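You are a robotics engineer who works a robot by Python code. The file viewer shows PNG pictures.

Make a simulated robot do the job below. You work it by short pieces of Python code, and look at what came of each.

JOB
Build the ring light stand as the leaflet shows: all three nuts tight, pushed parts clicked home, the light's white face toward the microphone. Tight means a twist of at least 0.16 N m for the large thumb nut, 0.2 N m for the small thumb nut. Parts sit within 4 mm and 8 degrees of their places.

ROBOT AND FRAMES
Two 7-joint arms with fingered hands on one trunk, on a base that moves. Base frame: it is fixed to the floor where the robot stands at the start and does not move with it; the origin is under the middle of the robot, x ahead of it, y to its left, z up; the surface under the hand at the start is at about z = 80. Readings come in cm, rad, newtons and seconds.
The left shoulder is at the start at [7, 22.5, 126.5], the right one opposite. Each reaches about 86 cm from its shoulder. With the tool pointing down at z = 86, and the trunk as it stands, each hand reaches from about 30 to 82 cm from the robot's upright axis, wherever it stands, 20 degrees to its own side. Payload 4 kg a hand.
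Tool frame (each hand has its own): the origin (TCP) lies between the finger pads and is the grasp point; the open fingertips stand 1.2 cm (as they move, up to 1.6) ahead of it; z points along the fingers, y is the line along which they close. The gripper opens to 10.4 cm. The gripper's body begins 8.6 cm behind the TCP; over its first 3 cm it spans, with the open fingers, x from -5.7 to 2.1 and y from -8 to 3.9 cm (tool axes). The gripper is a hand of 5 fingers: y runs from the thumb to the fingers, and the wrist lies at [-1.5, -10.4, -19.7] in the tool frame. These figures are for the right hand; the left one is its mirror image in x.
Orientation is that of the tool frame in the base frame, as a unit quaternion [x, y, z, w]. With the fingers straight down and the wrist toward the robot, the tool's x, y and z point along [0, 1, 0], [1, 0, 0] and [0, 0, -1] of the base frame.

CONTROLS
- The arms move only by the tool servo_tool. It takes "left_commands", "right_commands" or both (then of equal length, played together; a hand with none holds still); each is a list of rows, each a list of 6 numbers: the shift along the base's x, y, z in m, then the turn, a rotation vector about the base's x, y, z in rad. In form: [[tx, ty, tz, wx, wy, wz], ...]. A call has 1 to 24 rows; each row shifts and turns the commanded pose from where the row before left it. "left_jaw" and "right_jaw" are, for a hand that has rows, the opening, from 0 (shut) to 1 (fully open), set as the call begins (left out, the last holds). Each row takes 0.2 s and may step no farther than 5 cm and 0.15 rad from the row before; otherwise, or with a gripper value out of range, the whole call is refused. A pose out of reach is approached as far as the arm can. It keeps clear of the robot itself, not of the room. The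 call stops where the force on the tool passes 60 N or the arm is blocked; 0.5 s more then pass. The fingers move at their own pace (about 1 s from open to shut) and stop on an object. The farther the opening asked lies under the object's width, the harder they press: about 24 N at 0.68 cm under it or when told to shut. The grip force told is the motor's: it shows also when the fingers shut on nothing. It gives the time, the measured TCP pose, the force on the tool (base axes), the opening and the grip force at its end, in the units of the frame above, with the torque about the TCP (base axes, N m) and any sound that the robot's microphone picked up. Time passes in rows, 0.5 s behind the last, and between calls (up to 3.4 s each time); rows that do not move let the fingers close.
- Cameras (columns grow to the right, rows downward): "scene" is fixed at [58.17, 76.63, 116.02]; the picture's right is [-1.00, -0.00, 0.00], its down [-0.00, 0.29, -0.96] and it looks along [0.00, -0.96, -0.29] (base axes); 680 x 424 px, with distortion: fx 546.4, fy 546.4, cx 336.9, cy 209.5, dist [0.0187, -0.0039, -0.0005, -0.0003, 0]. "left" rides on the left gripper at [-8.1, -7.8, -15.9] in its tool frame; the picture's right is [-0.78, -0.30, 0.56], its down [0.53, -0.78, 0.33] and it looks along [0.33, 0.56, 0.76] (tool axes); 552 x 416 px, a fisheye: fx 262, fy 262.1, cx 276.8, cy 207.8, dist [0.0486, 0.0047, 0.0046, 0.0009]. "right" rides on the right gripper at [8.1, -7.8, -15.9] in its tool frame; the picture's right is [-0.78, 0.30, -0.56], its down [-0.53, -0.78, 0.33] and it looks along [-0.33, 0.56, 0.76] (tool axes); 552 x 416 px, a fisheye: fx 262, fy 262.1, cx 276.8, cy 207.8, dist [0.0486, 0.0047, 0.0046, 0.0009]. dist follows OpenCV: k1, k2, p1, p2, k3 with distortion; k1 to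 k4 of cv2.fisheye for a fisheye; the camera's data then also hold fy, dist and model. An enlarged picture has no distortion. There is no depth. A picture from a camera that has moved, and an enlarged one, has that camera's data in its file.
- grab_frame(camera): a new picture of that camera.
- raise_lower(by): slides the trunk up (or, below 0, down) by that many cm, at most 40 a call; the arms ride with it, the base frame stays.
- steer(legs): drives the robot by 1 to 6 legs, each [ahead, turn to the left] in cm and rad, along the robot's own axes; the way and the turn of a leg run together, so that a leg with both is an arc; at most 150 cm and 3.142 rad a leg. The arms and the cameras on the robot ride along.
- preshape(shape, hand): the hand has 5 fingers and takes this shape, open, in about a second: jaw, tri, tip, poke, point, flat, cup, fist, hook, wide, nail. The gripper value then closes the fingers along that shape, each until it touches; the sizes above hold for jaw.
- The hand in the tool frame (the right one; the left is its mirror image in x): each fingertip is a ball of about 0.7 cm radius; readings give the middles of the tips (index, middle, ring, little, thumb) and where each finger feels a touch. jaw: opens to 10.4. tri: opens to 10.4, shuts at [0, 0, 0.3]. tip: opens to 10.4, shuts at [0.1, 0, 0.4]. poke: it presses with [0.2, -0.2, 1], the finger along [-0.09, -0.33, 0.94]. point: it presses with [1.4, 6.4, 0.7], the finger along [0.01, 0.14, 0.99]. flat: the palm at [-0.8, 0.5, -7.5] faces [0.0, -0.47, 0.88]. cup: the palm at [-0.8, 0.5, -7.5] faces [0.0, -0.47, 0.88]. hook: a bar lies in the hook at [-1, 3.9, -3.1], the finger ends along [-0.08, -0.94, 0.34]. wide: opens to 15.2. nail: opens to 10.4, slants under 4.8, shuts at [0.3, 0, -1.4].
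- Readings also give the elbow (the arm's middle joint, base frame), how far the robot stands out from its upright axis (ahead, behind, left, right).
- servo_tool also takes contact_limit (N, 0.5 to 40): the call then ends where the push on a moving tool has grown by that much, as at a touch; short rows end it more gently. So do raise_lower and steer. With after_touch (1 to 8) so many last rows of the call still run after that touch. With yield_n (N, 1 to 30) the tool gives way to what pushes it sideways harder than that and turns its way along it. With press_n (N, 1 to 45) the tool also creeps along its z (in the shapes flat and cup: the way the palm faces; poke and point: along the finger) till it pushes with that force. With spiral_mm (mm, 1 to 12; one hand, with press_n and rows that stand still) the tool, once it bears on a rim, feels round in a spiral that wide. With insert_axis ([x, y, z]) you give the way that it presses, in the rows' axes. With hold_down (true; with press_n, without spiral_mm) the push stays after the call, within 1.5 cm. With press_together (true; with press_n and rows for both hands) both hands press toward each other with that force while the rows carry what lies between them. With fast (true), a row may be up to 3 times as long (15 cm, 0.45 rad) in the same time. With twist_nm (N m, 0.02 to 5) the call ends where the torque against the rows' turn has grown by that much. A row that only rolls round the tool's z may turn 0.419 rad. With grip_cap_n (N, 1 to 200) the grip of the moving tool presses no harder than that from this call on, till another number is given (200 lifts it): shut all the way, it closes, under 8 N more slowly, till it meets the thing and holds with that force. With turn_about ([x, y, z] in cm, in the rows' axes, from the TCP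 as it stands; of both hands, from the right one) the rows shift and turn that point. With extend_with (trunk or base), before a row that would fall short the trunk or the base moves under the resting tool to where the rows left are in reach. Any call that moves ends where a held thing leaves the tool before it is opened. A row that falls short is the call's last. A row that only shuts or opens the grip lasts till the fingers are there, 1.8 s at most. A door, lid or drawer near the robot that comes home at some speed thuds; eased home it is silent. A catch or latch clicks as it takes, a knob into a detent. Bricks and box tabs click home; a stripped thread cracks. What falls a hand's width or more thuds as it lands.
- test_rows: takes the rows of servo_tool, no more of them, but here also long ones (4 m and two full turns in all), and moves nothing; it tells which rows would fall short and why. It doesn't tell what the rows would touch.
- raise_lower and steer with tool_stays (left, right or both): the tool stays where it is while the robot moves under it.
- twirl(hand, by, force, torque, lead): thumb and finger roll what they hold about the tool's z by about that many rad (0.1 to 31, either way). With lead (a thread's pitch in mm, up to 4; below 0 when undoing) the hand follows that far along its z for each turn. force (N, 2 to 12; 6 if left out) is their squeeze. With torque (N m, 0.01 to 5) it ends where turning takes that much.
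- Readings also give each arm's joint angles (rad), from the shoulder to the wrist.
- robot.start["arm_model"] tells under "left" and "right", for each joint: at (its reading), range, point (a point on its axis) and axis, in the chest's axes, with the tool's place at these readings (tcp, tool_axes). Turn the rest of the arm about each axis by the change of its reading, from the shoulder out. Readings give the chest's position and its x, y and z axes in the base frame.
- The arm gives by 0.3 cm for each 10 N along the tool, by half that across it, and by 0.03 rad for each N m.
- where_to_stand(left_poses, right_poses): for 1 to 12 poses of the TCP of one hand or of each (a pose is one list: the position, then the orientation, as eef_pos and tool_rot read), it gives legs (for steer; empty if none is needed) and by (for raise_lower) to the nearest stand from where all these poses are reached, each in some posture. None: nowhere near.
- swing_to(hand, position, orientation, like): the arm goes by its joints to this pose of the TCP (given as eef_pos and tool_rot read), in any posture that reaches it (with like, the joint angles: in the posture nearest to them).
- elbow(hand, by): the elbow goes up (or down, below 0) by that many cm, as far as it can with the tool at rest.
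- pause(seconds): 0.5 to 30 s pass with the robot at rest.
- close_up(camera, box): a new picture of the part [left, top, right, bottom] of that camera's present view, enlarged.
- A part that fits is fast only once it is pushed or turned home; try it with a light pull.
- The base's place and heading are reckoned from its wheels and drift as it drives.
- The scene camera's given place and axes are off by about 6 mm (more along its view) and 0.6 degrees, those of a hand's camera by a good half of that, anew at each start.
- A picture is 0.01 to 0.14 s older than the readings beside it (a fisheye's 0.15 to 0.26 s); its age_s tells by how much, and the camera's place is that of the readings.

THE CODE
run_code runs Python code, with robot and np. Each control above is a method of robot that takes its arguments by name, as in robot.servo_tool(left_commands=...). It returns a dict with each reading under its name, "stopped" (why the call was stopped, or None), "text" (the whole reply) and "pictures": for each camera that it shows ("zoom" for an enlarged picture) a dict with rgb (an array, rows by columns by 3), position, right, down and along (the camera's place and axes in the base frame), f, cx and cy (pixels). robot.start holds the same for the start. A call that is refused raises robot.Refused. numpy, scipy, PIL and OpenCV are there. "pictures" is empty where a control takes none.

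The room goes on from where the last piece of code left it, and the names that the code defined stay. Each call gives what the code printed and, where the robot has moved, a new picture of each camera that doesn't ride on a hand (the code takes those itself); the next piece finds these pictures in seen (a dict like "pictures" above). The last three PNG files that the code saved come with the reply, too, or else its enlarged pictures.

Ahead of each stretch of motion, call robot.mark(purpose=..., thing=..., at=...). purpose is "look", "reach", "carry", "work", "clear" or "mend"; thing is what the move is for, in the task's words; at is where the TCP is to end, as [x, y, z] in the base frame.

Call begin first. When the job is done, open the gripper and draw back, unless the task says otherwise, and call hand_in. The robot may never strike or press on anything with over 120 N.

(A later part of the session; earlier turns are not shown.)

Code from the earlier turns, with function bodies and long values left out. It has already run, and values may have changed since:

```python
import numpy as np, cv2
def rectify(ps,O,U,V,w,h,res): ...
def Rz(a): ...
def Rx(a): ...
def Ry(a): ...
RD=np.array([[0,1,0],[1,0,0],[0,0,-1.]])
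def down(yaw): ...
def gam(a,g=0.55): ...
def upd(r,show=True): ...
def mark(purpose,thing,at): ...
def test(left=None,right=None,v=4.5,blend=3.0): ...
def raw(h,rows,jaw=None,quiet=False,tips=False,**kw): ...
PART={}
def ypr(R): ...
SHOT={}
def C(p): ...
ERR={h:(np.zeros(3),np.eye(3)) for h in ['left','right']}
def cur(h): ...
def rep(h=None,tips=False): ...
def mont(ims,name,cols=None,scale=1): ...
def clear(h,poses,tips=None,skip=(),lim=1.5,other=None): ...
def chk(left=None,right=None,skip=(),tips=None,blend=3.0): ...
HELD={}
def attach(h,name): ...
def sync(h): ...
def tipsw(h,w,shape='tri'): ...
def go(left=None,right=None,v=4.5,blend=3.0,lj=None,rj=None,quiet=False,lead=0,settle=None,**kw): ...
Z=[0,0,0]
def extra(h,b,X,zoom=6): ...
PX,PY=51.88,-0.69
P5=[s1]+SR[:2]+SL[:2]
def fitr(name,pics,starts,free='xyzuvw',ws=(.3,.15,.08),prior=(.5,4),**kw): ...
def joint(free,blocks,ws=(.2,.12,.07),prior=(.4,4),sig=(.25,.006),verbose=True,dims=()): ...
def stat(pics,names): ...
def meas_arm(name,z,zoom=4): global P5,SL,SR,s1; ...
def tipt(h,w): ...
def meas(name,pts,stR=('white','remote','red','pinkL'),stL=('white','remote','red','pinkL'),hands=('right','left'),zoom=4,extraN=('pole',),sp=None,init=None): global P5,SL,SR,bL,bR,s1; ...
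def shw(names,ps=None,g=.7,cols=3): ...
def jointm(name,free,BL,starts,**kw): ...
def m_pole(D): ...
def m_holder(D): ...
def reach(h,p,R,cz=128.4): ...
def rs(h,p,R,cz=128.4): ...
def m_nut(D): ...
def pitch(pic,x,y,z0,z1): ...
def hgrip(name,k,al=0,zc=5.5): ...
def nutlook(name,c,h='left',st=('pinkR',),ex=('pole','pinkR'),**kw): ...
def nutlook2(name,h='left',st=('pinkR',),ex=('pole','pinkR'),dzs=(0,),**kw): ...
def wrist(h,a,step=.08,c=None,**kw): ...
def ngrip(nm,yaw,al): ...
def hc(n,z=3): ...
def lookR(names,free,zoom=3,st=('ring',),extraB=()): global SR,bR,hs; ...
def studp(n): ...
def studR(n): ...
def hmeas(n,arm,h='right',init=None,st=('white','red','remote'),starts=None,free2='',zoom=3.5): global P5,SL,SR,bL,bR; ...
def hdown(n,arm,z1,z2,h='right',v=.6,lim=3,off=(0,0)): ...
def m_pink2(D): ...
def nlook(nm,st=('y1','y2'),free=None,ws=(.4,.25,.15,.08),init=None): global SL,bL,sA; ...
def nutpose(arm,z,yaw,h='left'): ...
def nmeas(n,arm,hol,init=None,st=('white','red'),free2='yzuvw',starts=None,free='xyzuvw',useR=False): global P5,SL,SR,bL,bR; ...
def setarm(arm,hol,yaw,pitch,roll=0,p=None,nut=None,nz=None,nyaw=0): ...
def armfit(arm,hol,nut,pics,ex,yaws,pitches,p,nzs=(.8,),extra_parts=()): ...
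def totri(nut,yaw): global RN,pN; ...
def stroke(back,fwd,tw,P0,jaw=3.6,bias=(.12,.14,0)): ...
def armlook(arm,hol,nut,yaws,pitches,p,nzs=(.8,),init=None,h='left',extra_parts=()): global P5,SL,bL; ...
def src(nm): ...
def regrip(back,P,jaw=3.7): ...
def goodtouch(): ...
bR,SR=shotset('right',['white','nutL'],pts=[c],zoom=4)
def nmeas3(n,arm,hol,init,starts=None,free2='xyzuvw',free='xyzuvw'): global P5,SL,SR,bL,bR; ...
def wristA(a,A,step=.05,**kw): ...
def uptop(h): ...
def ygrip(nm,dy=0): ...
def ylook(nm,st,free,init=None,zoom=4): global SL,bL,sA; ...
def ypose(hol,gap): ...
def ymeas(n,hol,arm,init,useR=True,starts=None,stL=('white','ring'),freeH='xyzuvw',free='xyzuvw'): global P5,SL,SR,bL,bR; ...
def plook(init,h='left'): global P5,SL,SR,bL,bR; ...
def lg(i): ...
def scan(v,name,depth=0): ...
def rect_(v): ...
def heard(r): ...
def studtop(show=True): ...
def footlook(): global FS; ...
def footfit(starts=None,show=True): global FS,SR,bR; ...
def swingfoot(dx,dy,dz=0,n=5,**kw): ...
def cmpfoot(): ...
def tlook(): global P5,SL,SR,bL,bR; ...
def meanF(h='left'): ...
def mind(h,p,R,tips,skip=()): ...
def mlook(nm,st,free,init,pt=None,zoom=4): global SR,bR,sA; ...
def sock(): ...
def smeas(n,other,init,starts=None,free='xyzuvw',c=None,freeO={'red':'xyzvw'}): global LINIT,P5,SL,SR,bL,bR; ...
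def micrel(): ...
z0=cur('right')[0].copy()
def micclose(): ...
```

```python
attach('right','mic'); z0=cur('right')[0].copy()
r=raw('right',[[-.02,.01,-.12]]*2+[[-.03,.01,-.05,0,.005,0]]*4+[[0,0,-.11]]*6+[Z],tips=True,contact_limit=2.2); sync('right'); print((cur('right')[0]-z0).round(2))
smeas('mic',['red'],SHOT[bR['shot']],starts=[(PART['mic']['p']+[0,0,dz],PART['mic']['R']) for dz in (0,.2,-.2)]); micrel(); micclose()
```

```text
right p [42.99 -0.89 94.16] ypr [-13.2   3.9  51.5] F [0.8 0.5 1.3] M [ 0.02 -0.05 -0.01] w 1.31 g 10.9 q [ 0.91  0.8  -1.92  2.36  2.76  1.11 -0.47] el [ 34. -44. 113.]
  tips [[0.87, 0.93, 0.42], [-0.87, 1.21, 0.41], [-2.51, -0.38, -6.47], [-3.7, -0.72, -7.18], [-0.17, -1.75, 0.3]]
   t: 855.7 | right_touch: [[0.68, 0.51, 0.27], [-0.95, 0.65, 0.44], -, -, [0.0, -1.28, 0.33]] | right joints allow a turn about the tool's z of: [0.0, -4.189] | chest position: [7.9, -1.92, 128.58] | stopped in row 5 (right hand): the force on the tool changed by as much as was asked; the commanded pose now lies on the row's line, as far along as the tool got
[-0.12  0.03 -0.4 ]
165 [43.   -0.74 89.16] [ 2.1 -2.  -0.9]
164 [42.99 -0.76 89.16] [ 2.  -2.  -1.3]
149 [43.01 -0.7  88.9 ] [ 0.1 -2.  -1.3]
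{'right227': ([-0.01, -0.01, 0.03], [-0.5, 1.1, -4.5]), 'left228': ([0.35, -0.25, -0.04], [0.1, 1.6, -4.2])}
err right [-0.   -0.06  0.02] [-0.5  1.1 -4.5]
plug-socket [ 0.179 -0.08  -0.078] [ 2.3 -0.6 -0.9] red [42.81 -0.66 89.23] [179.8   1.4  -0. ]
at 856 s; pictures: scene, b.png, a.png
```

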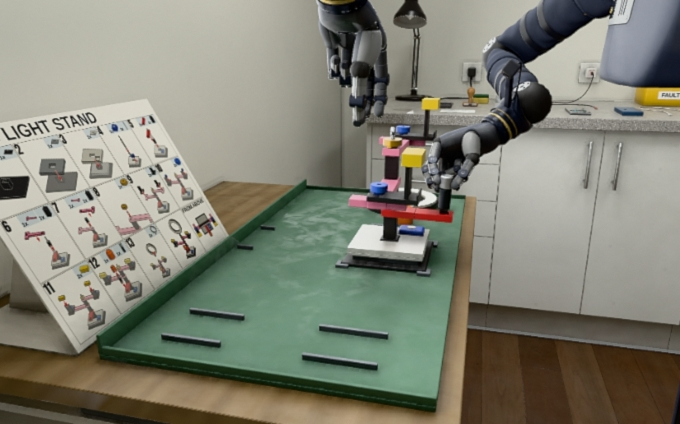

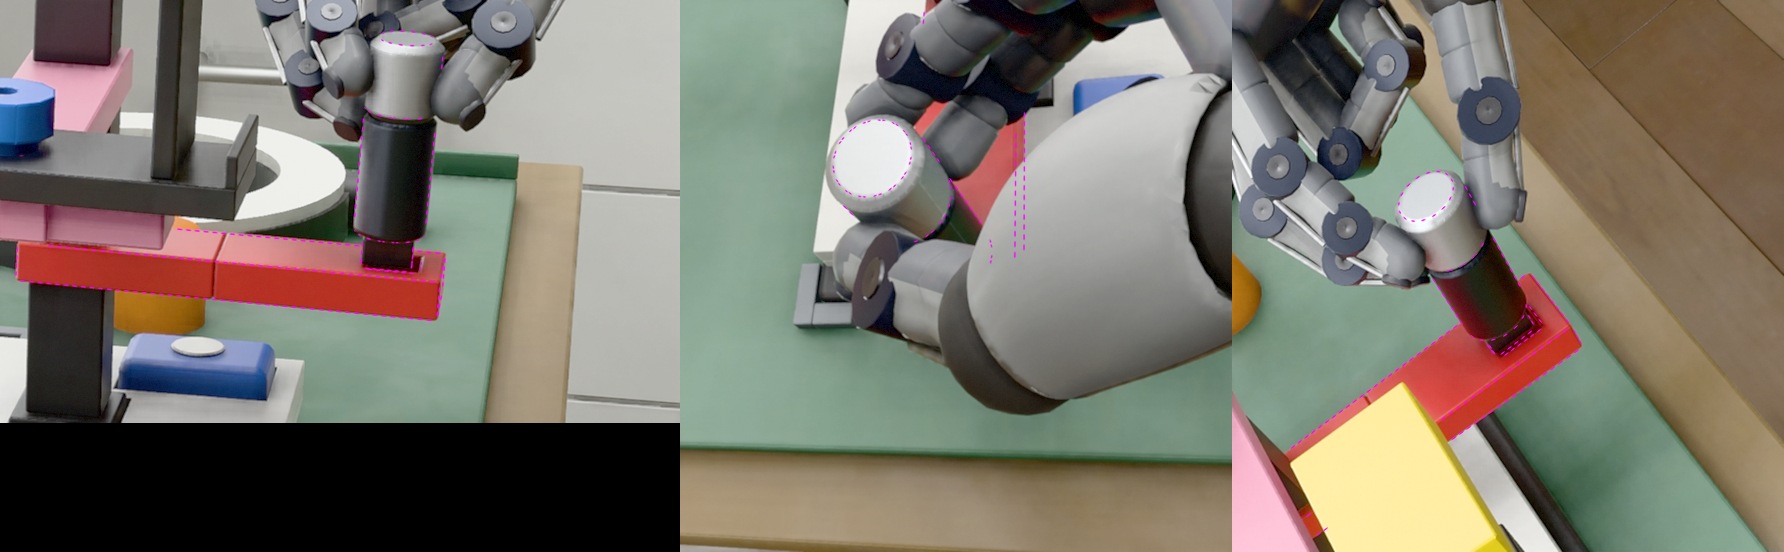

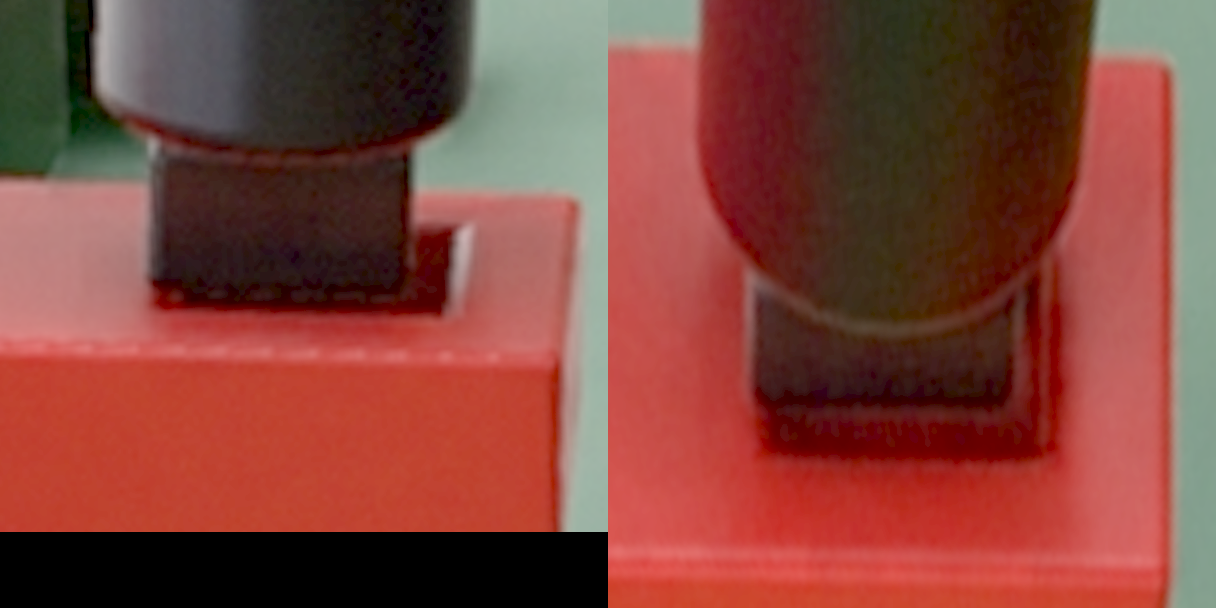

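```python
attach('right','mic'); z0=cur('right')[0].copy()
for i in range(3):
    r=raw('right',[[-.04,.035,.015,.003,.006,0]]*2+[Z,Z,Z],quiet=True); F=meanF('right'); print('F',F.round(2),(cur('right')[0]-z0).round(2),heard(r))
    if F[2]<.3: break
sync('right')
smeas('mic',['red'],SHOT[bR['shot']],starts=[(PART['mic']['p']+d,PART['mic']['R']) for d in ([0,0,0],[.15,0,0],[0,-.15,0])]); micrel(); micclose()
```

```text
F [0.39 0.14 0.59] [-0.01 -0.    0.02] []
F [ 0.67 -0.16 -0.52] [-0.07 -0.01  0.03] []
162 [42.79 -0.55 89.12] [ 1.2 -0.9  0.6]
162 [42.79 -0.55 89.12] [ 2.  -0.9  0.6]
162 [42.79 -0.55 89.13] [ 1.2 -0.8  0.5]
{'left230': ([0.34, -0.25, -0.04], [0.3, 1.3, -4.2]), 'right229': ([-0.12, -0.09, 0.05], [-1.3, 2.9, -4.0])}
err right [-0.14 -0.14  0.02] [-1.3  2.9 -4. ]
plug-socket [-0.021  0.07  -0.209] [ 1.6 -0.2  0.7] red [42.81 -0.62 89.33] [179.6   0.7   0. ]
at 858 s; pictures: scene, b.png, a.png
```

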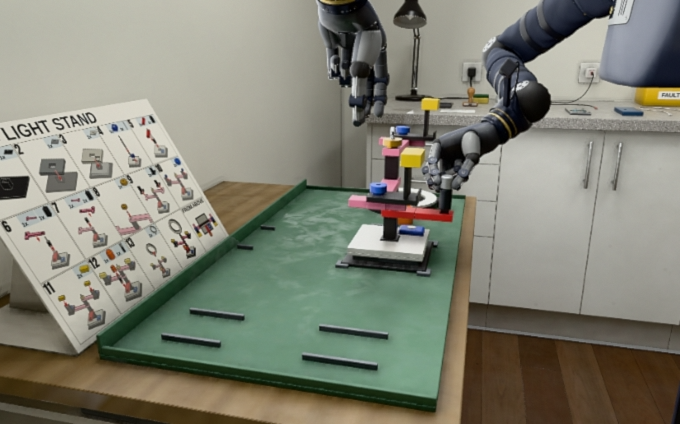

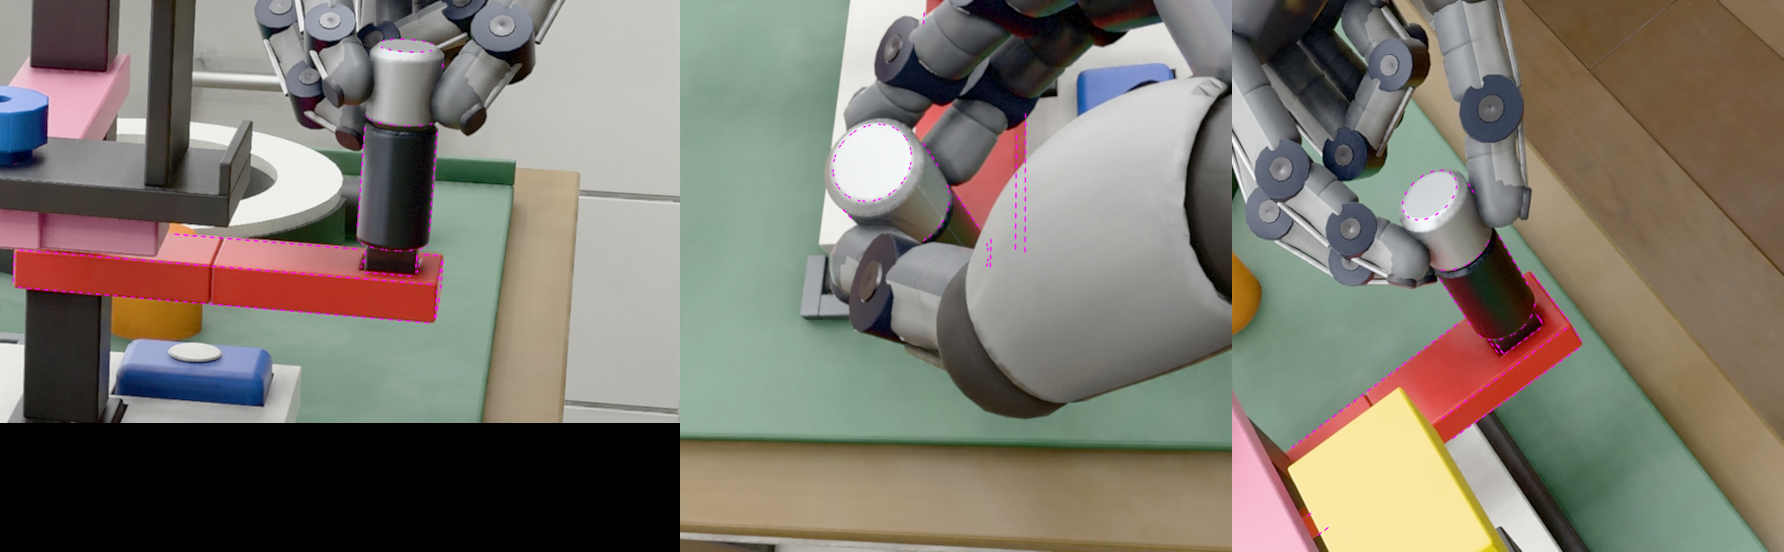

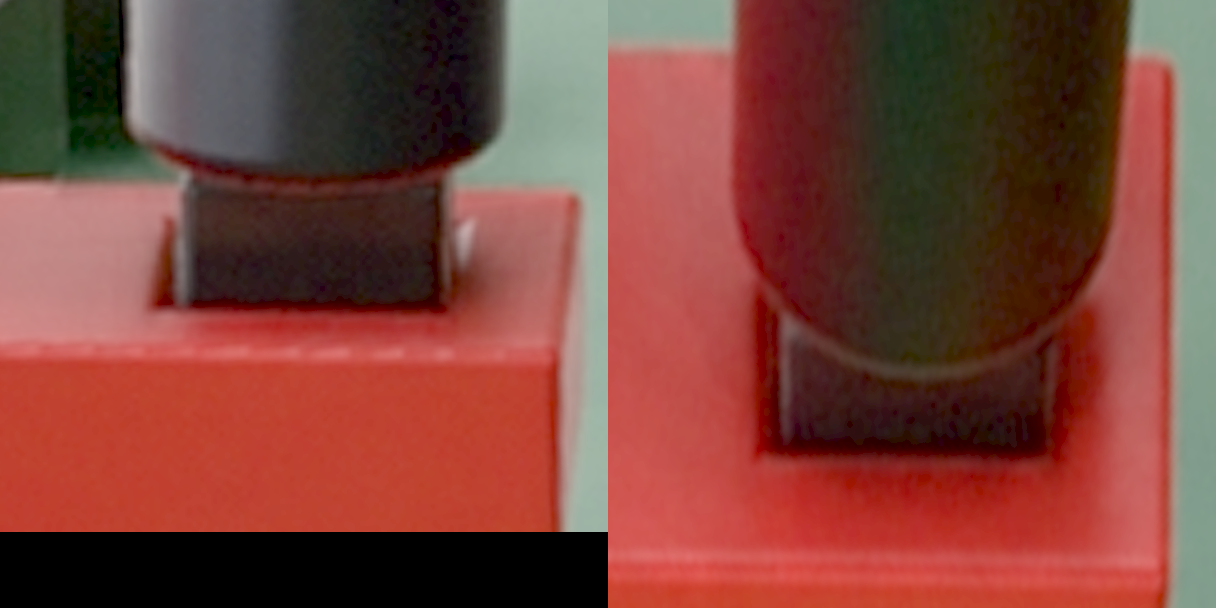

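```python
attach('right','mic'); z0=cur('right')[0].copy(); mark('work','microphone',z0-[0,0,.9])
r=raw('right',[[0,0,-.13]]*6+[Z,Z,Z],quiet=True); F=meanF('right'); print('F',F.round(2),(cur('right')[0]-z0).round(2),heard(r))
for i in range(6):
    if heard(r) or F[2]>2.9: break
    r=raw('right',[[.005,0,-.06]]*2+[Z,Z,Z],quiet=True); F=meanF('right'); print('F',F.round(2),(cur('right')[0]-z0).round(2),heard(r))
sync('right')
smeas('mic',['red'],SHOT[bR['shot']],starts=[(PART['mic']['p']+d,PART['mic']['R']) for d in ([0,0,0],[0,0,.2])]); micrel(); studtop()
```

```text
F [ 1.38 -0.37  1.73] [ 0.08  0.1  -0.74] []
F [ 1.81 -1.18  2.56] [ 0.08  0.11 -0.85] []
F [ 1.3  -0.88  3.12] [ 0.03  0.03 -1.01] []
165 [42.8  -0.45 88.27] [ 1.3 -1.5  0.5]
165 [42.8  -0.45 88.27] [ 1.3 -1.4  0.4]
{'left232': ([0.33, -0.27, 0.01], [1.7, 1.3, -4.2]), 'right231': ([-0.06, -0.01, -0.14], [-1.6, -0.3, -3.8])}
err right [-0.03 -0.07 -0.15] [-1.6 -0.3 -3.8]
plug-socket [-0.05  0.07 -0.78] [2.  1.3 0.6] red [42.81 -0.52 89.05] [179.2   2.7  -0. ]
at 862 s; pictures: scene, b.png, a.png
```

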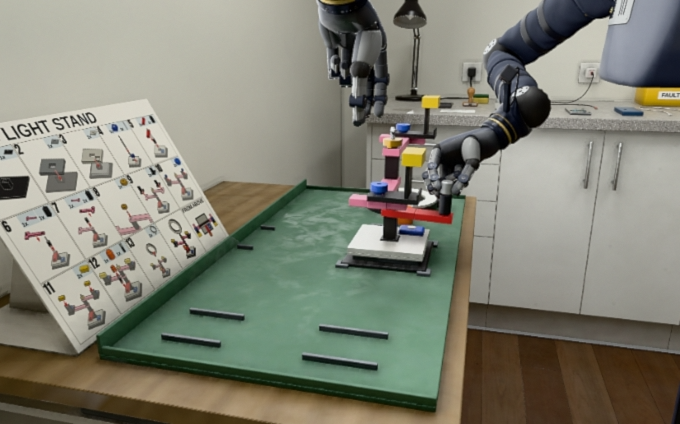

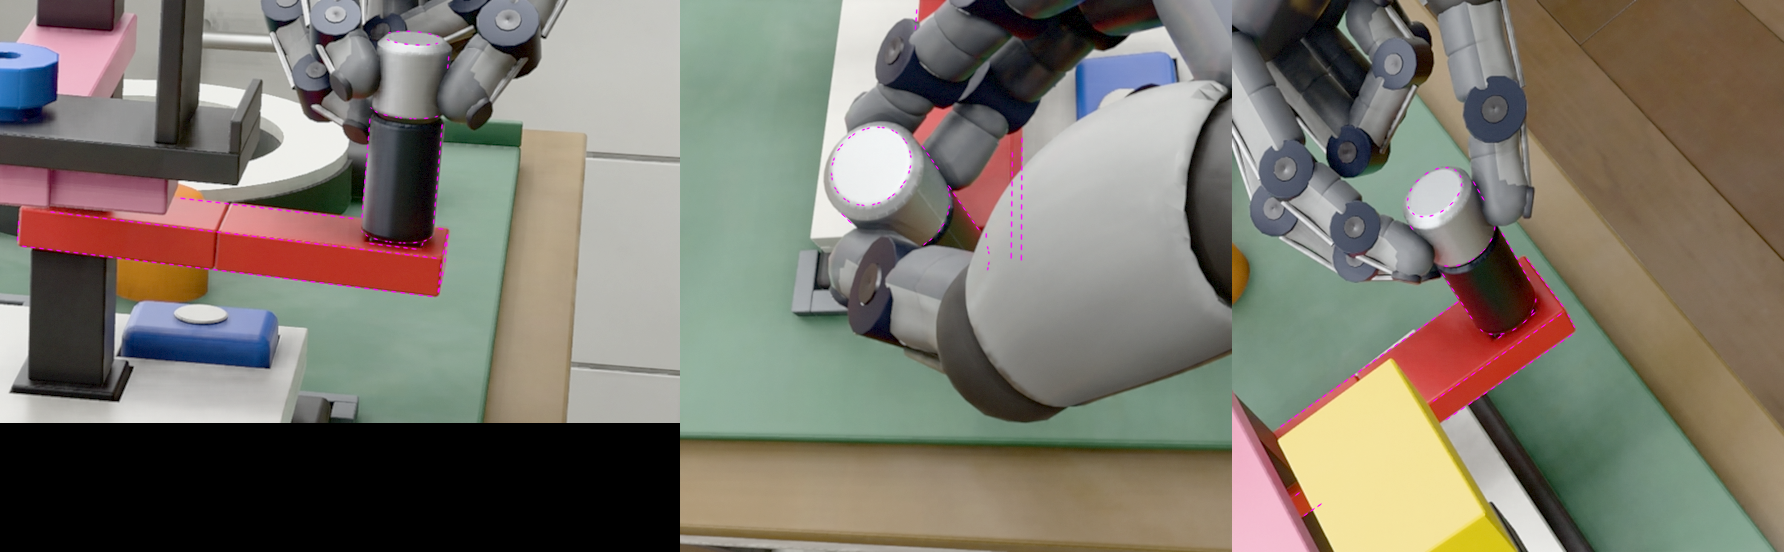

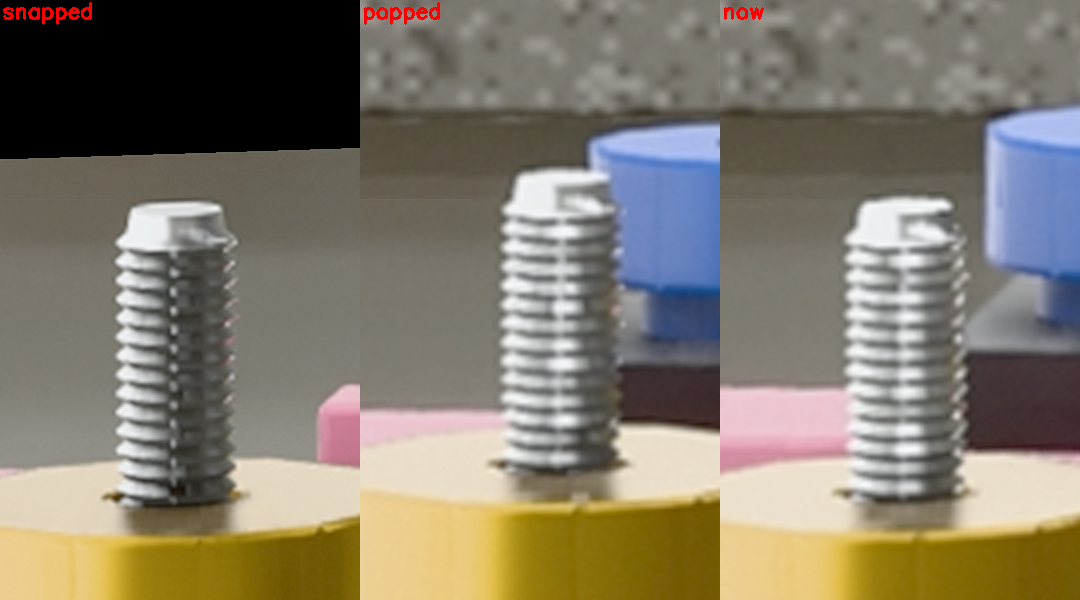

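```python
for i in range(6):
    lev=F[2]*9.04+F[0]*4.6
    dz=-.045 if lev<28 else 0
    r=raw('right',[[.06,-.02 if F[1]<-.4 else 0,dz]]*2+[Z,Z,Z],quiet=True); F=meanF('right'); print('F',F.round(2),'lever',round(F[2]*9.04+F[0]*4.6),(cur('right')[0]-z0).round(2),heard(r))
    if heard(r) or F[2]>4.3 or F[0]<-2: break
sync('right')
smeas('mic',['red'],SHOT[bR['shot']],starts=[(PART['mic']['p']+d,PART['mic']['R']) for d in ([0,0,0],[-.3,0,0])]); micrel(); studtop()
```

```text
F [ 0.66 -0.17  2.16] lever 23 [ 0.08  0.11 -1.23] ['heard: snap']
151 [42.79 -0.57 87.94] [ 1.3 -0.6 -0.7]
150 [42.93 -0.68 88.06] [ 1.2 -4.2 -2.5]
{'right233': ([-0.03, -0.06, -0.08], [-0.9, 0.6, -5.2]), 'left234': ([0.32, -0.28, -0.0], [1.6, 1.0, -4.2])}
err right [-0.01 -0.12 -0.09] [-0.9  0.6 -5.2]
plug-socket [-0.075  0.021 -1.084] [ 1.8  2.2 -0.7] red [42.81 -0.6  89.03] [179.5   2.8  -0. ]
at 863 s; pictures: scene, b.png, a.png
```

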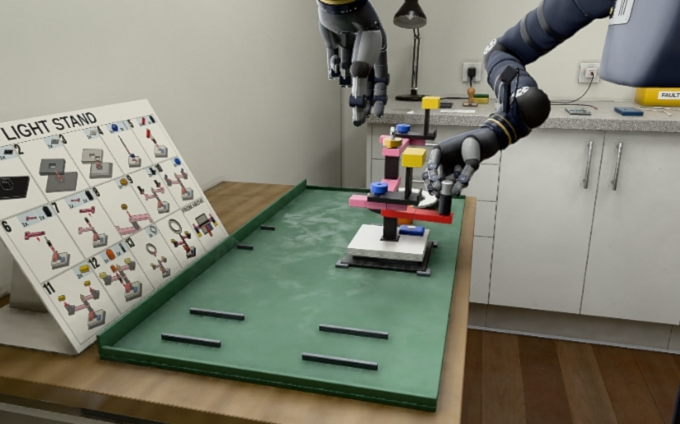

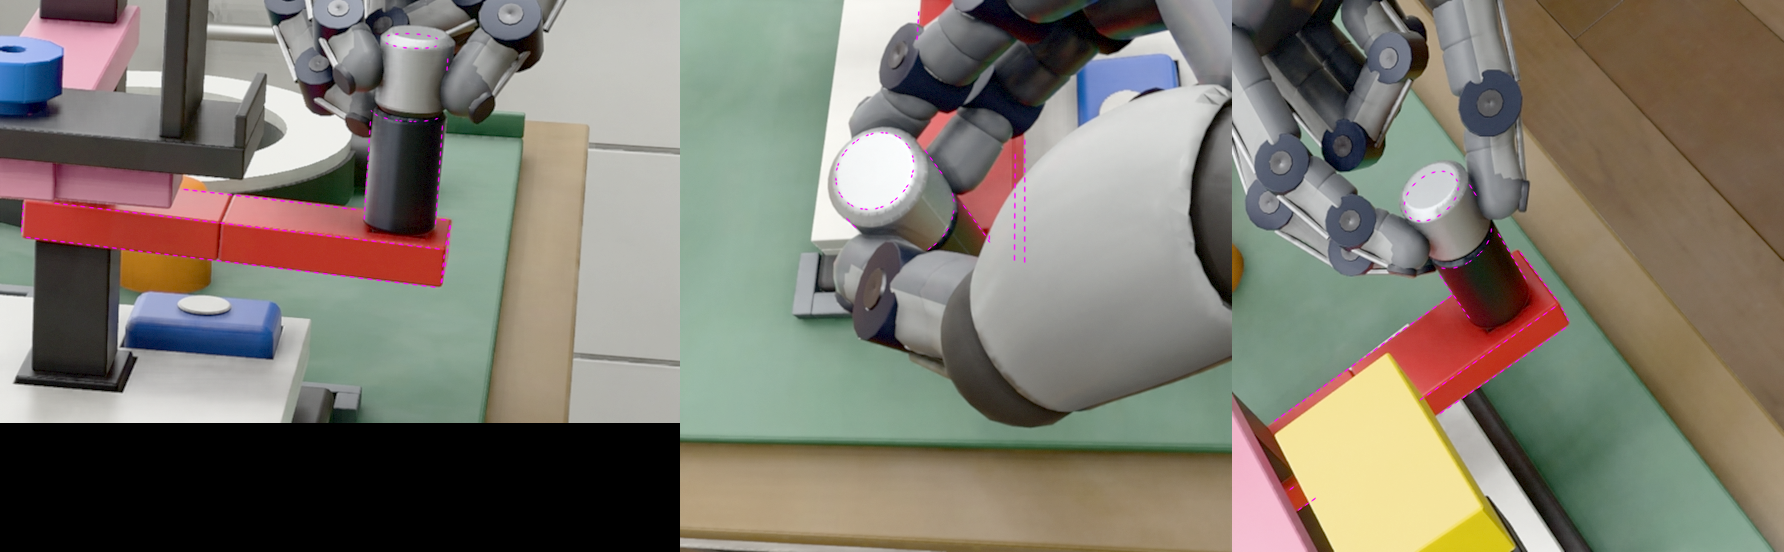

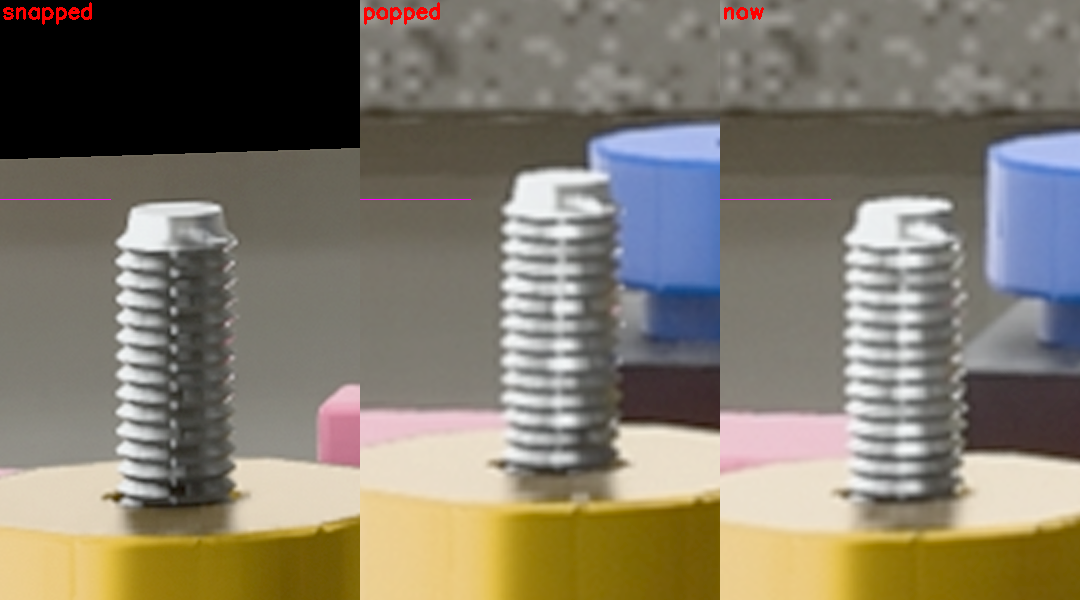

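```python
HELD.pop('right',None)
PART['red']['R']=Rz(179.6)@Ry(.7); PART['mic']['p']=sock()-[0,0,.9]; PART['mic']['R']=Ry(-.7)
Tf=tipsw('right',5.0)
for al in (0,15,30,40):
    out=[];out2=[]
    for yaw in (-60,-40,-20,0,20,45,70,90):
        R=Rz(yaw)@Rx(al)@RD; p=PART['foam']['p']+[0,0,1.9]-R@[0,0,.35]; q=PART['mic']['p']+[0,0,4.2+1.9]-R@[0,0,.35]
        a=min(mind('right',p+[0,0,dz],R,Tf,('foam','mstand')) for dz in (.5,3)); b=min(mind('right',q+[0,0,dz],R,Tf,('foam','mic')) for dz in (0,3))
        if a[0]>.9: e=rs('right',p,R); out.append((yaw,a,round(e[1],2) if e[0]<.1 else 'X'))
        if b[0]>.9: e=rs('right',q+[0,0,1.5],R); out2.append((yaw,b,round(e[1],2) if e[0]<.1 else 'X'))
    print(al,'pick',out); print('   place',out2)
```

```text
0 pick [(20, (1.7, 'floor:index8'), 0.5), (45, (1.7, 'floor:index8'), 0.59)]
   place [(-60, (4.1, 'pinkR:index4'), 'X'), (-40, (3.3, 'pinkR:index4'), 0.04), (-20, (2.5, 'pinkR:middle4'), 0.15), (0, (1.8, 'pinkR:middle4'), 0.2), (20, (1.8, 'nutL:middle4'), 0.15), (45, (1.7, 'nutL:little1'), 0.16), (70, (1.6, 'nutL:little1'), 0.25), (90, (1.4, 'y1:cuff'), 0.36)]
15 pick [(20, (1.5, 'floor:middle8'), 0.59), (45, (1.5, 'floor:middle8'), 0.76)]
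   place [(-60, (4.6, 'pinkR:index7'), 0.06), (-40, (3.8, 'pinkR:index7'), 0.19), (-20, (2.9, 'pinkR:middle4'), 0.16), (0, (1.8, 'pinkR:middle4'), 0.1), (20, (1.3, 'nutL:middle4'), 0.12)]
30 pick [(0, (1.3, 'floor:middle8'), 0.59), (20, (1.3, 'floor:middle8'), 0.74), (45, (1.3, 'floor:middle8'), 0.86)]
   place [(-60, (4.4, 'red:middle8'), 0.21), (-40, (4.0, 'pinkL:index8'), 0.16), (-20, (2.7, 'y1:palm'), 0.07)]
40 pick [(0, (1.1, 'ring:little5'), 0.68), (20, (1.1, 'ring:little5'), 0.87), (45, (1.1, 'floor:middle8'), 0.51)]
   place [(-60, (4.3, 'red:middle8'), 0.28), (-40, (4.0, 'h2:middle3'), 0.13), (-20, (2.7, 'h2:palm'), 0.06)]
at 863 s; pictures: none, as the robot has not moved
```

```python
Rf=down(35); pf=PART['foam']['p']+[0,0,1.85]-Rf@[0,0,.35]; pr,Rr=cur('right')
wr=[(pr-Rr[:,2]*2.8+[-1.2,0,.3],Rr),(np.array([39,-9.,96.5]),Rz(-10)@Rx(48)@RD),(np.array([40,-20.,94.]),Rz(10)@Rx(28)@RD),(np.array([48.5,-23.5,89.]),Rz(30)@Rx(6)@RD),(pf+[0,0,3.6],Rf)]
chk(None,wr,tips=tipsw('right',4.6),blend=2.5); r=test(None,wr+[(pf,Rf)],blend=2.5); clear('right',[(pf,Rf),(pf+[0,0,3.6],Rf)],Tf,lim=2.5)
```

```text
clear right {'mic': (1.02, 'index8', 1), 'h2': (1.39, 'middle2', 3)}
16 rows: right hand would fall short: row 3, 7, 8, 9, 10 (row 3: joint 4 at its end (1 is at the shoulder); short by 1.1 cm and 0.017 rad; another posture of the arm reaches the last pose; with extend_with the robot looks for a place from which the rows are in reach)
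right fingertips at the last pose, as now bent (base frame): [[46.5, -29.4, 82.8], [47.3, -31.0, 82.9], [46.5, -33.0, 89.7], [46.8, -34.2, 90.2], [44.3, -31.2, 82.9]]
clear right {'pinkR': (1.99, 'palm', 1), 'mstand': (1.8, 'index8', 0), 'foam': (0.8, 'thumb8', 0), 'h2': (2.16, 'palm', 1), 'floor': (1.12, 'index8', 0)}
at 863 s; pictures: scene
```

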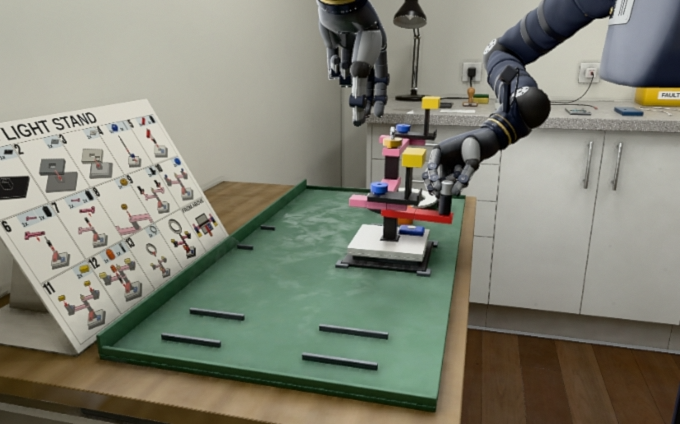

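```python
rp,rR=PART['ring']['p'],PART['ring']['R']
def ringgrip(ang=0,be=0,al=0):
    R=rR@Rz(ang)@Ry(be)@Rx(al)@RD; return rp+rR@Rz(ang)@[6.6,0,1.1]-R@[0,0,.35],R
def ringfinal(gap):
    Rn=Ry(-90); return np.array([PX,PY,101.3+gap])-Rn@[-10.84,0,1.15],Rn
for ang,be,al in [(0,0,0),(0,15,0),(0,0,20),(0,0,35),(0,15,25),(30,0,0),(30,0,20),(60,0,0),(60,0,20),(90,0,0)]:
    p,R=ringgrip(ang,be,al); a=(p-rp)@rR; Q=rR.T@R; Pn,Rn=ringfinal(1.5); q=Pn+Rn@a; Rq=Rn@Q
    print((ang,be,al),q.round(1),[(cz,np.round(rs('right',p,R,cz),2).tolist(),np.round(rs('right',q,Rq,cz),2).tolist()) for cz in (120,128.5,138,144)])
for cz in (128.5,134,138,144):
    print(cz,[np.round(rs('right',p,R,cz),2).tolist() for p,R in wr+[(pf,Rf),(np.array([42.8,-.65,97.]),down(-10))]])
```

```text
(0, 0, 0) [ 51.6  -0.7 120.2] [(120, [0.0, 0.63], [0.0, 0.16]), (128.5, [0.0, 0.82], [0.0, 0.3]), (138, [0.0, 0.92], [0.0, 0.54]), (144, [0.0, 0.89], [0.0, 0.68])]
(0, 15, 0) [ 51.6  -0.7 120.3] [(120, [0.0, 0.51], [0.0, 0.07]), (128.5, [0.0, 0.68], [0.0, 0.16]), (138, [0.0, 0.91], [0.0, 0.36]), (144, [0.0, 0.85], [0.0, 0.52])]
(0, 0, 20) [ 51.6  -0.8 120.2] [(120, [0.0, 0.77], [0.0, 0.05]), (128.5, [0.0, 0.89], [0.0, 0.21]), (138, [0.0, 0.8], [0.0, 0.45]), (144, [0.0, 0.73], [0.0, 0.64])]
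(0, 0, 35) [ 51.6  -0.9 120.2] [(120, [0.0, 0.89], [0.0, 0.06]), (128.5, [0.0, 0.92], [0.0, 0.21]), (138, [0.0, 0.76], [0.0, 0.46]), (144, [0.0, 0.53], [0.0, 0.65])]
(0, 15, 25) [ 51.6  -0.8 120.3] [(120, [0.0, 0.67], [1.83, 0.0]), (128.5, [0.0, 0.75], [0.0, 0.05]), (138, [0.0, 0.82], [0.0, 0.27]), (144, [0.0, 0.66], [0.0, 0.44])]
(30, 0, 0) [ 51.6   2.6 119.4] [(120, [0.0, 0.7], [0.0, 0.1]), (128.5, [0.0, 0.88], [0.0, 0.24]), (138, [0.0, 0.85], [0.0, 0.47]), (144, [0.0, 0.78], [0.0, 0.65])]
(30, 0, 20) [ 51.6   2.5 119.4] [(120, [0.0, 0.64], [0.41, 0.0]), (128.5, [0.0, 0.89], [0.0, 0.1]), (138, [0.0, 0.84], [0.0, 0.31]), (144, [0.0, 0.6], [0.0, 0.48])]
(60, 0, 0) [ 51.6   5.  116.9] [(120, [0.0, 0.78], [0.0, 0.06]), (128.5, [0.0, 0.97], [0.0, 0.18]), (138, [0.0, 1.05], [0.0, 0.4]), (144, [0.0, 0.9], [0.0, 0.57])]
(60, 0, 20) [ 51.6   5.  117. ] [(120, [0.01, 0.48], [0.13, 0.0]), (128.5, [0.0, 0.72], [0.0, 0.06]), (138, [0.0, 0.76], [0.0, 0.23]), (144, [0.31, 0.1], [0.0, 0.38])]
(90, 0, 0) [ 51.6   5.9 113.6] [(120, [0.0, 0.76], [0.0, 0.05]), (128.5, [0.0, 0.77], [0.0, 0.15]), (138, [0.0, 0.88], [0.0, 0.35]), (144, [0.0, 0.83], [0.0, 0.51])]
128.5 [[0.0, 0.08], [0.79, 0.0], [0.0, 0.09], [0.0, 0.37], [0.0, 0.46], [0.0, 0.55], [0.0, 0.17]]
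134 [[0.0, 0.24], [0.0, 0.14], [0.0, 0.23], [0.0, 0.51], [0.0, 0.6], [0.0, 0.71], [0.0, 0.26]]
138 [[0.0, 0.37], [0.0, 0.27], [0.0, 0.34], [0.0, 0.62], [0.0, 0.72], [0.0, 0.84], [0.0, 0.4]]
144 [[0.0, 0.58], [0.0, 0.48], [0.0, 0.53], [0.0, 0.81], [0.0, 0.87], [0.0, 0.85], [0.0, 0.5]]
at 863 s; pictures: none, as the robot has not moved
```

```python
mark('clear','microphone',wr[0][0])
r=raw('right',[Z,Z,Z],jaw=4.6/10.4)
p0=pr-Rr[:,2]*2.2+[-.9,0,.2]
go(None,[(p0,Rr)],v=1.5,settle=0)
mark('reach','foam',pf)
r=upd(robot.raise_lower(by=11,tool_stays='both')); rep()
ERR['right']=(np.zeros(3),np.eye(3))
studtop()
wr2=wr[1:]; chk(None,wr2,tips=tipsw('right',5),blend=2.5); r=test(None,wr2+[(pf,Rf)],blend=2.5)
```

```text
right p [42.93 -0.87 93.05] ypr [-13.1   5.4  51.6] F [-0.3 -0.2  0.9] M [-0.01 -0.    0.01] w 4.54 g 0.1 q [ 0.89  0.8  -1.92  2.33  2.76  1.08 -0.45] el [ 34. -44. 113.]
   t: 864.9 | left_mean force: [0.09, 0.01, 0.08] | right_mean force: [0.31, -0.27, 0.69] | right joints allow a turn about the tool's z of: [0.0, -4.189] | chest position: [7.9, -1.92, 128.58]
right p [41.72 -2.57 94.7 ] ypr [-13.1   5.5  51.7] F [-0.6 -0.   0.9] M [-0.02  0.03  0.01] w 4.54 g 0.1 q [ 0.9   0.87 -1.93  2.41  2.74  1.08 -0.46] el [ 33. -47. 114.]
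   t: 866.0 | left_mean force: [0.37, -0.41, 0.14] | right_mean force: [-0.28, 0.09, 0.22] | right joints allow a turn about the tool's z of: [0.0, -4.363] | chest position: [7.9, -1.92, 128.58]
left p [ 52.18  20.93 107.92] ypr [-90.4  -0.3   0.2] F [-0.9  0.4  0.6] M [-0.02 -0.    0.01] w 6.01 g 0.0 q [ 1.27  1.11 -1.57  1.87  1.92 -0.95 -1.04] el [ 30.  51. 135.]
right p [41.76 -2.51 94.65] ypr [-13.    5.4  51.8] F [0.6 0.6 0.5] M [-0.01  0.01  0.  ] w 4.54 g 0.0 q [ 0.72  0.78 -1.96  2.06  2.48  0.93 -0.26] el [ 31. -44. 121.]
   t: 868.2 | chest position: [7.89, -1.9, 139.58]
clear right {'mic': (1.12, 'index8', 0), 'h2': (1.32, 'middle2', 2)}
16 rows: every row is in reach
right fingertips at the last pose, as now bent (base frame): [[48.3, -28.8, 82.7], [49.0, -30.5, 82.7], [46.1, -33.3, 88.7], [46.5, -34.5, 89.3], [43.0, -31.9, 82.8]]
at 868 s; pictures: scene, a.png
```

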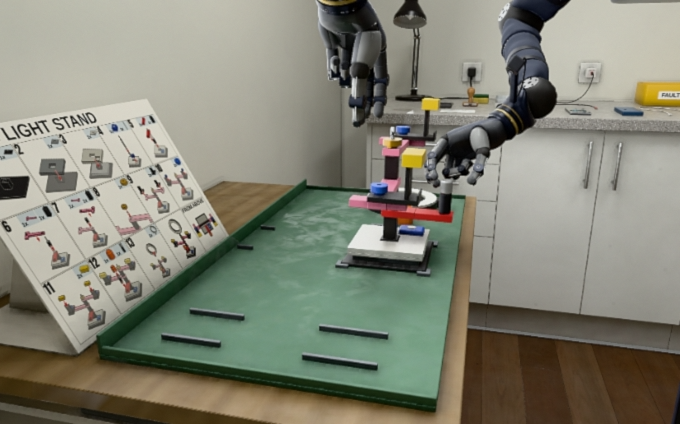

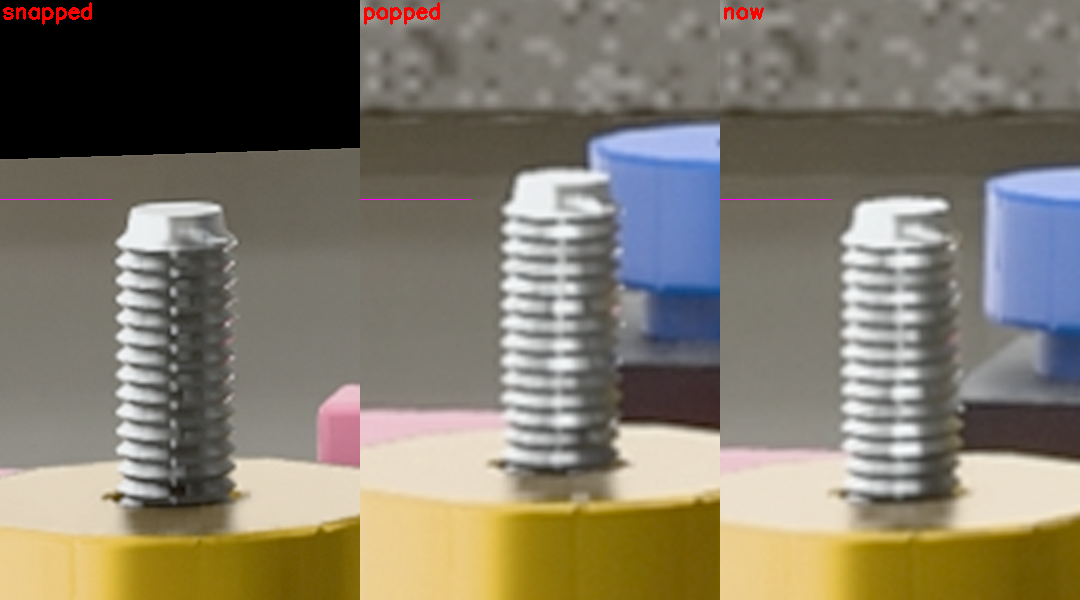

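```python
wr2=[(np.array([38.5,-7.5,95.]),Rz(-10)@Rx(48)@RD),(np.array([39,-20.,93.]),Rz(10)@Rx(28)@RD),wr[3],wr[4]]
chk(None,wr2,tips=tipsw('right',5),blend=2.5); r=test(None,wr2+[(pf,Rf)],blend=2.5)
if 'every row' in r['text']:
    go(None,wr2,v=3.8,blend=2.5,rj=5.0/10.4)
    mlook('foam',['mstand','white','ring'],{},[0,0,0,0,0,0],pt=PART['foam']['p']+[0,0,2])
```

```text
clear right {'mic': (1.12, 'index8', 0)}
15 rows: every row is in reach
right fingertips at the last pose, as now bent (base frame): [[48.3, -28.8, 82.7], [49.0, -30.5, 82.7], [46.1, -33.3, 88.7], [46.5, -34.5, 89.3], [43.0, -31.9, 82.8]]
right p [ 51.8  -19.18  86.57] ypr [34.9  0.   0. ] F [-0.5 -0.1  0.3] M [-0.01  0.01 -0.01] w 4.99 g 0.1 q [ 1.35  0.71 -2.49  1.75  2.82  0.48 -1.15] el [ 40. -43. 133.]
   t: 871.9 | left_mean force: [-0.27, 0.09, 0.1] | right_mean force: [-0.12, 0.42, -0.13] | right joints allow a turn about the tool's z of: [0.0, -3.491] | chest position: [7.84, -1.88, 139.48]
score 169 {'right235': ([-0.12, -0.26, -0.08], [-4.8, 0.8, 0.7])} {}
err right [-0.13 -0.33 -0.08] [-4.8  0.8  0.7]
tips-part (hand yaw frame) [[3.1, 0.61, 5.26], [3.09, -1.09, 5.27], [-3.5, -0.21, 5.4]]
at 872 s; pictures: scene, b.png
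```

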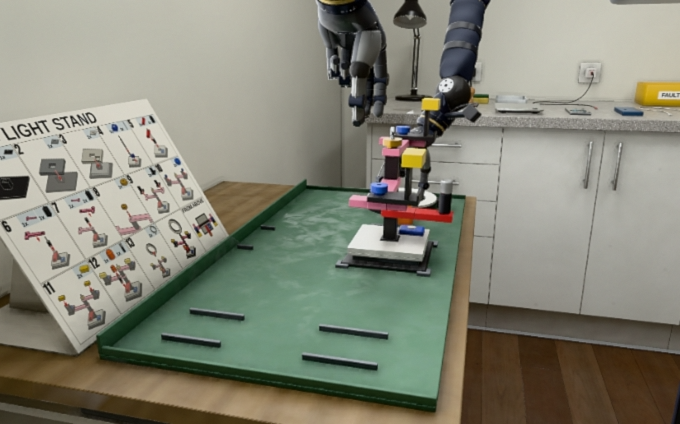

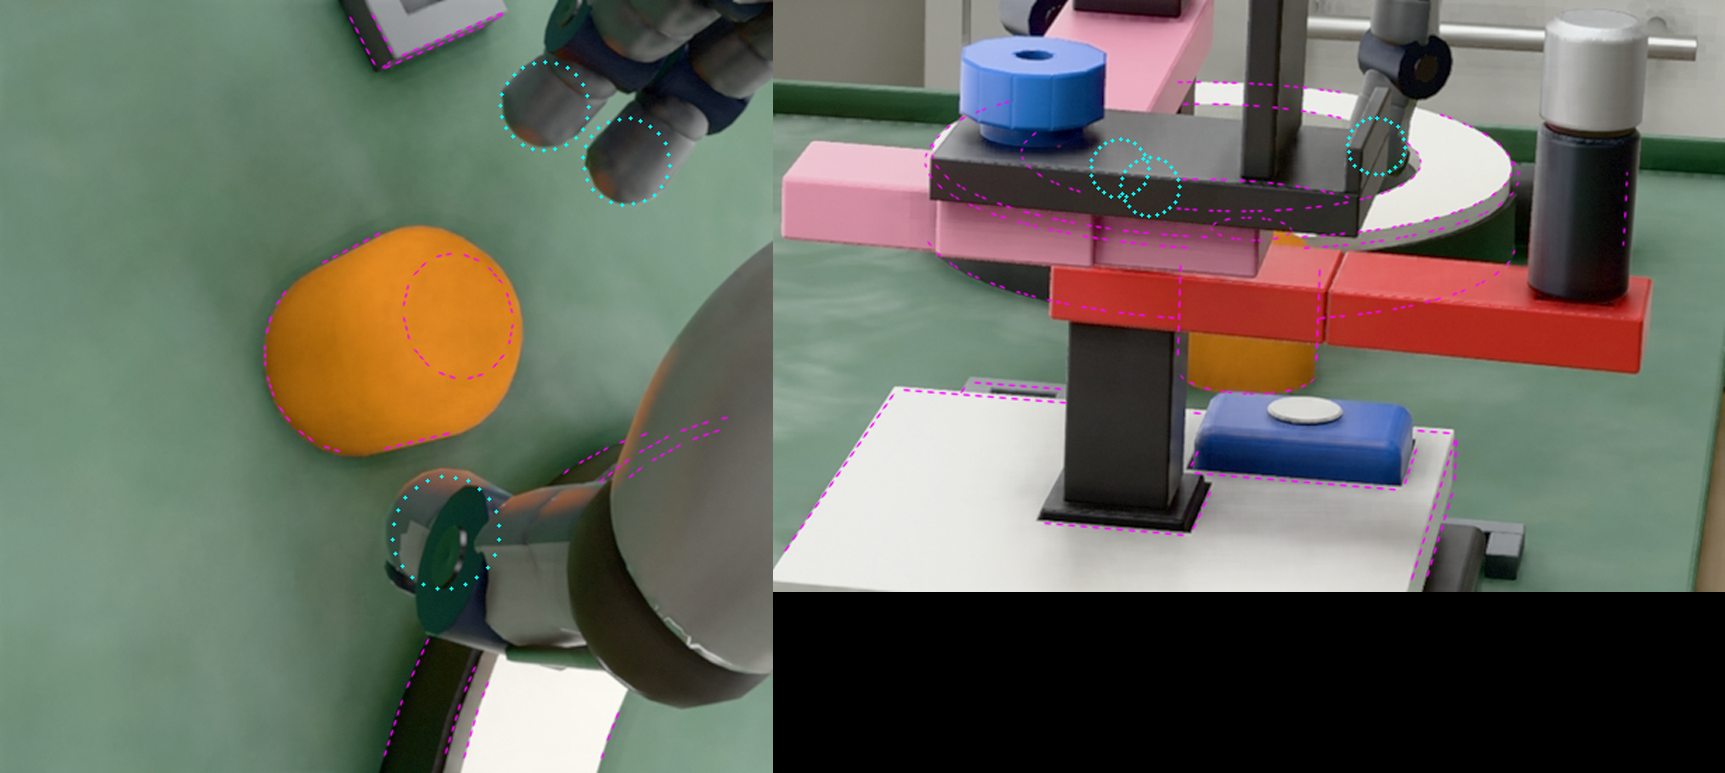

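```python
import inspect
print(pf, ypr(Rf), cur('right'))
```

```text
# lib12.py
# lib3.py
# lib3.py
# lib8.py
# lib3.py
[ 51.665 -19.166  83.031] [125.   0. 180.] (array([ 51.67 , -19.504,  86.489]), array([[-0.573,  0.82 , -0.001],
       [ 0.82 ,  0.573, -0.005],
       [-0.004, -0.003, -1.   ]]))
at 872 s; pictures: none, as the robot has not moved
```

```python
mark('reach','foam cover',pf)
print(ERR.get('right'))
r=go(None,[(pf,Rf)],v=2.0,contact_limit=3.0)
print(r['stopped'])
mlook('foam',['white'],{},SHOT[bR['shot']])
```

```text
(array([-0.134, -0.327, -0.081]), array([[ 1.   , -0.001,  0.001],
       [ 0.001,  1.   ,  0.005],
       [-0.001, -0.005,  1.   ]]))
right p [ 51.72 -19.28  83.21] ypr [34.9  0.2 -0.2] F [-0.3  0.   0.6] M [-0.01 -0.04 -0.01] w 4.99 g 0.0 q [ 1.23  0.68 -2.43  1.63  2.75  0.46 -1.11] el [ 40. -42. 130.]
   t: 874.2 | left_mean force: [-0.03, 0.04, -0.11] | right_mean force: [0.17, -0.14, 0.09] | right joints allow a turn about the tool's z of: [0.175, -3.316] | chest position: [7.83, -1.89, 139.49]
None
score 83 {'right236': ([-0.21, -0.21, -0.38], [-1.4, -4.9, -5.6])} {}
err right [-0.14 -0.29 -0.33] [-1.4 -4.9 -5.6]
tips-part (hand yaw frame) [[3.28, 0.8, 1.76], [3.27, -0.9, 1.77], [-3.32, -0.02, 1.85]]
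at 874 s; pictures: scene, b.png
```

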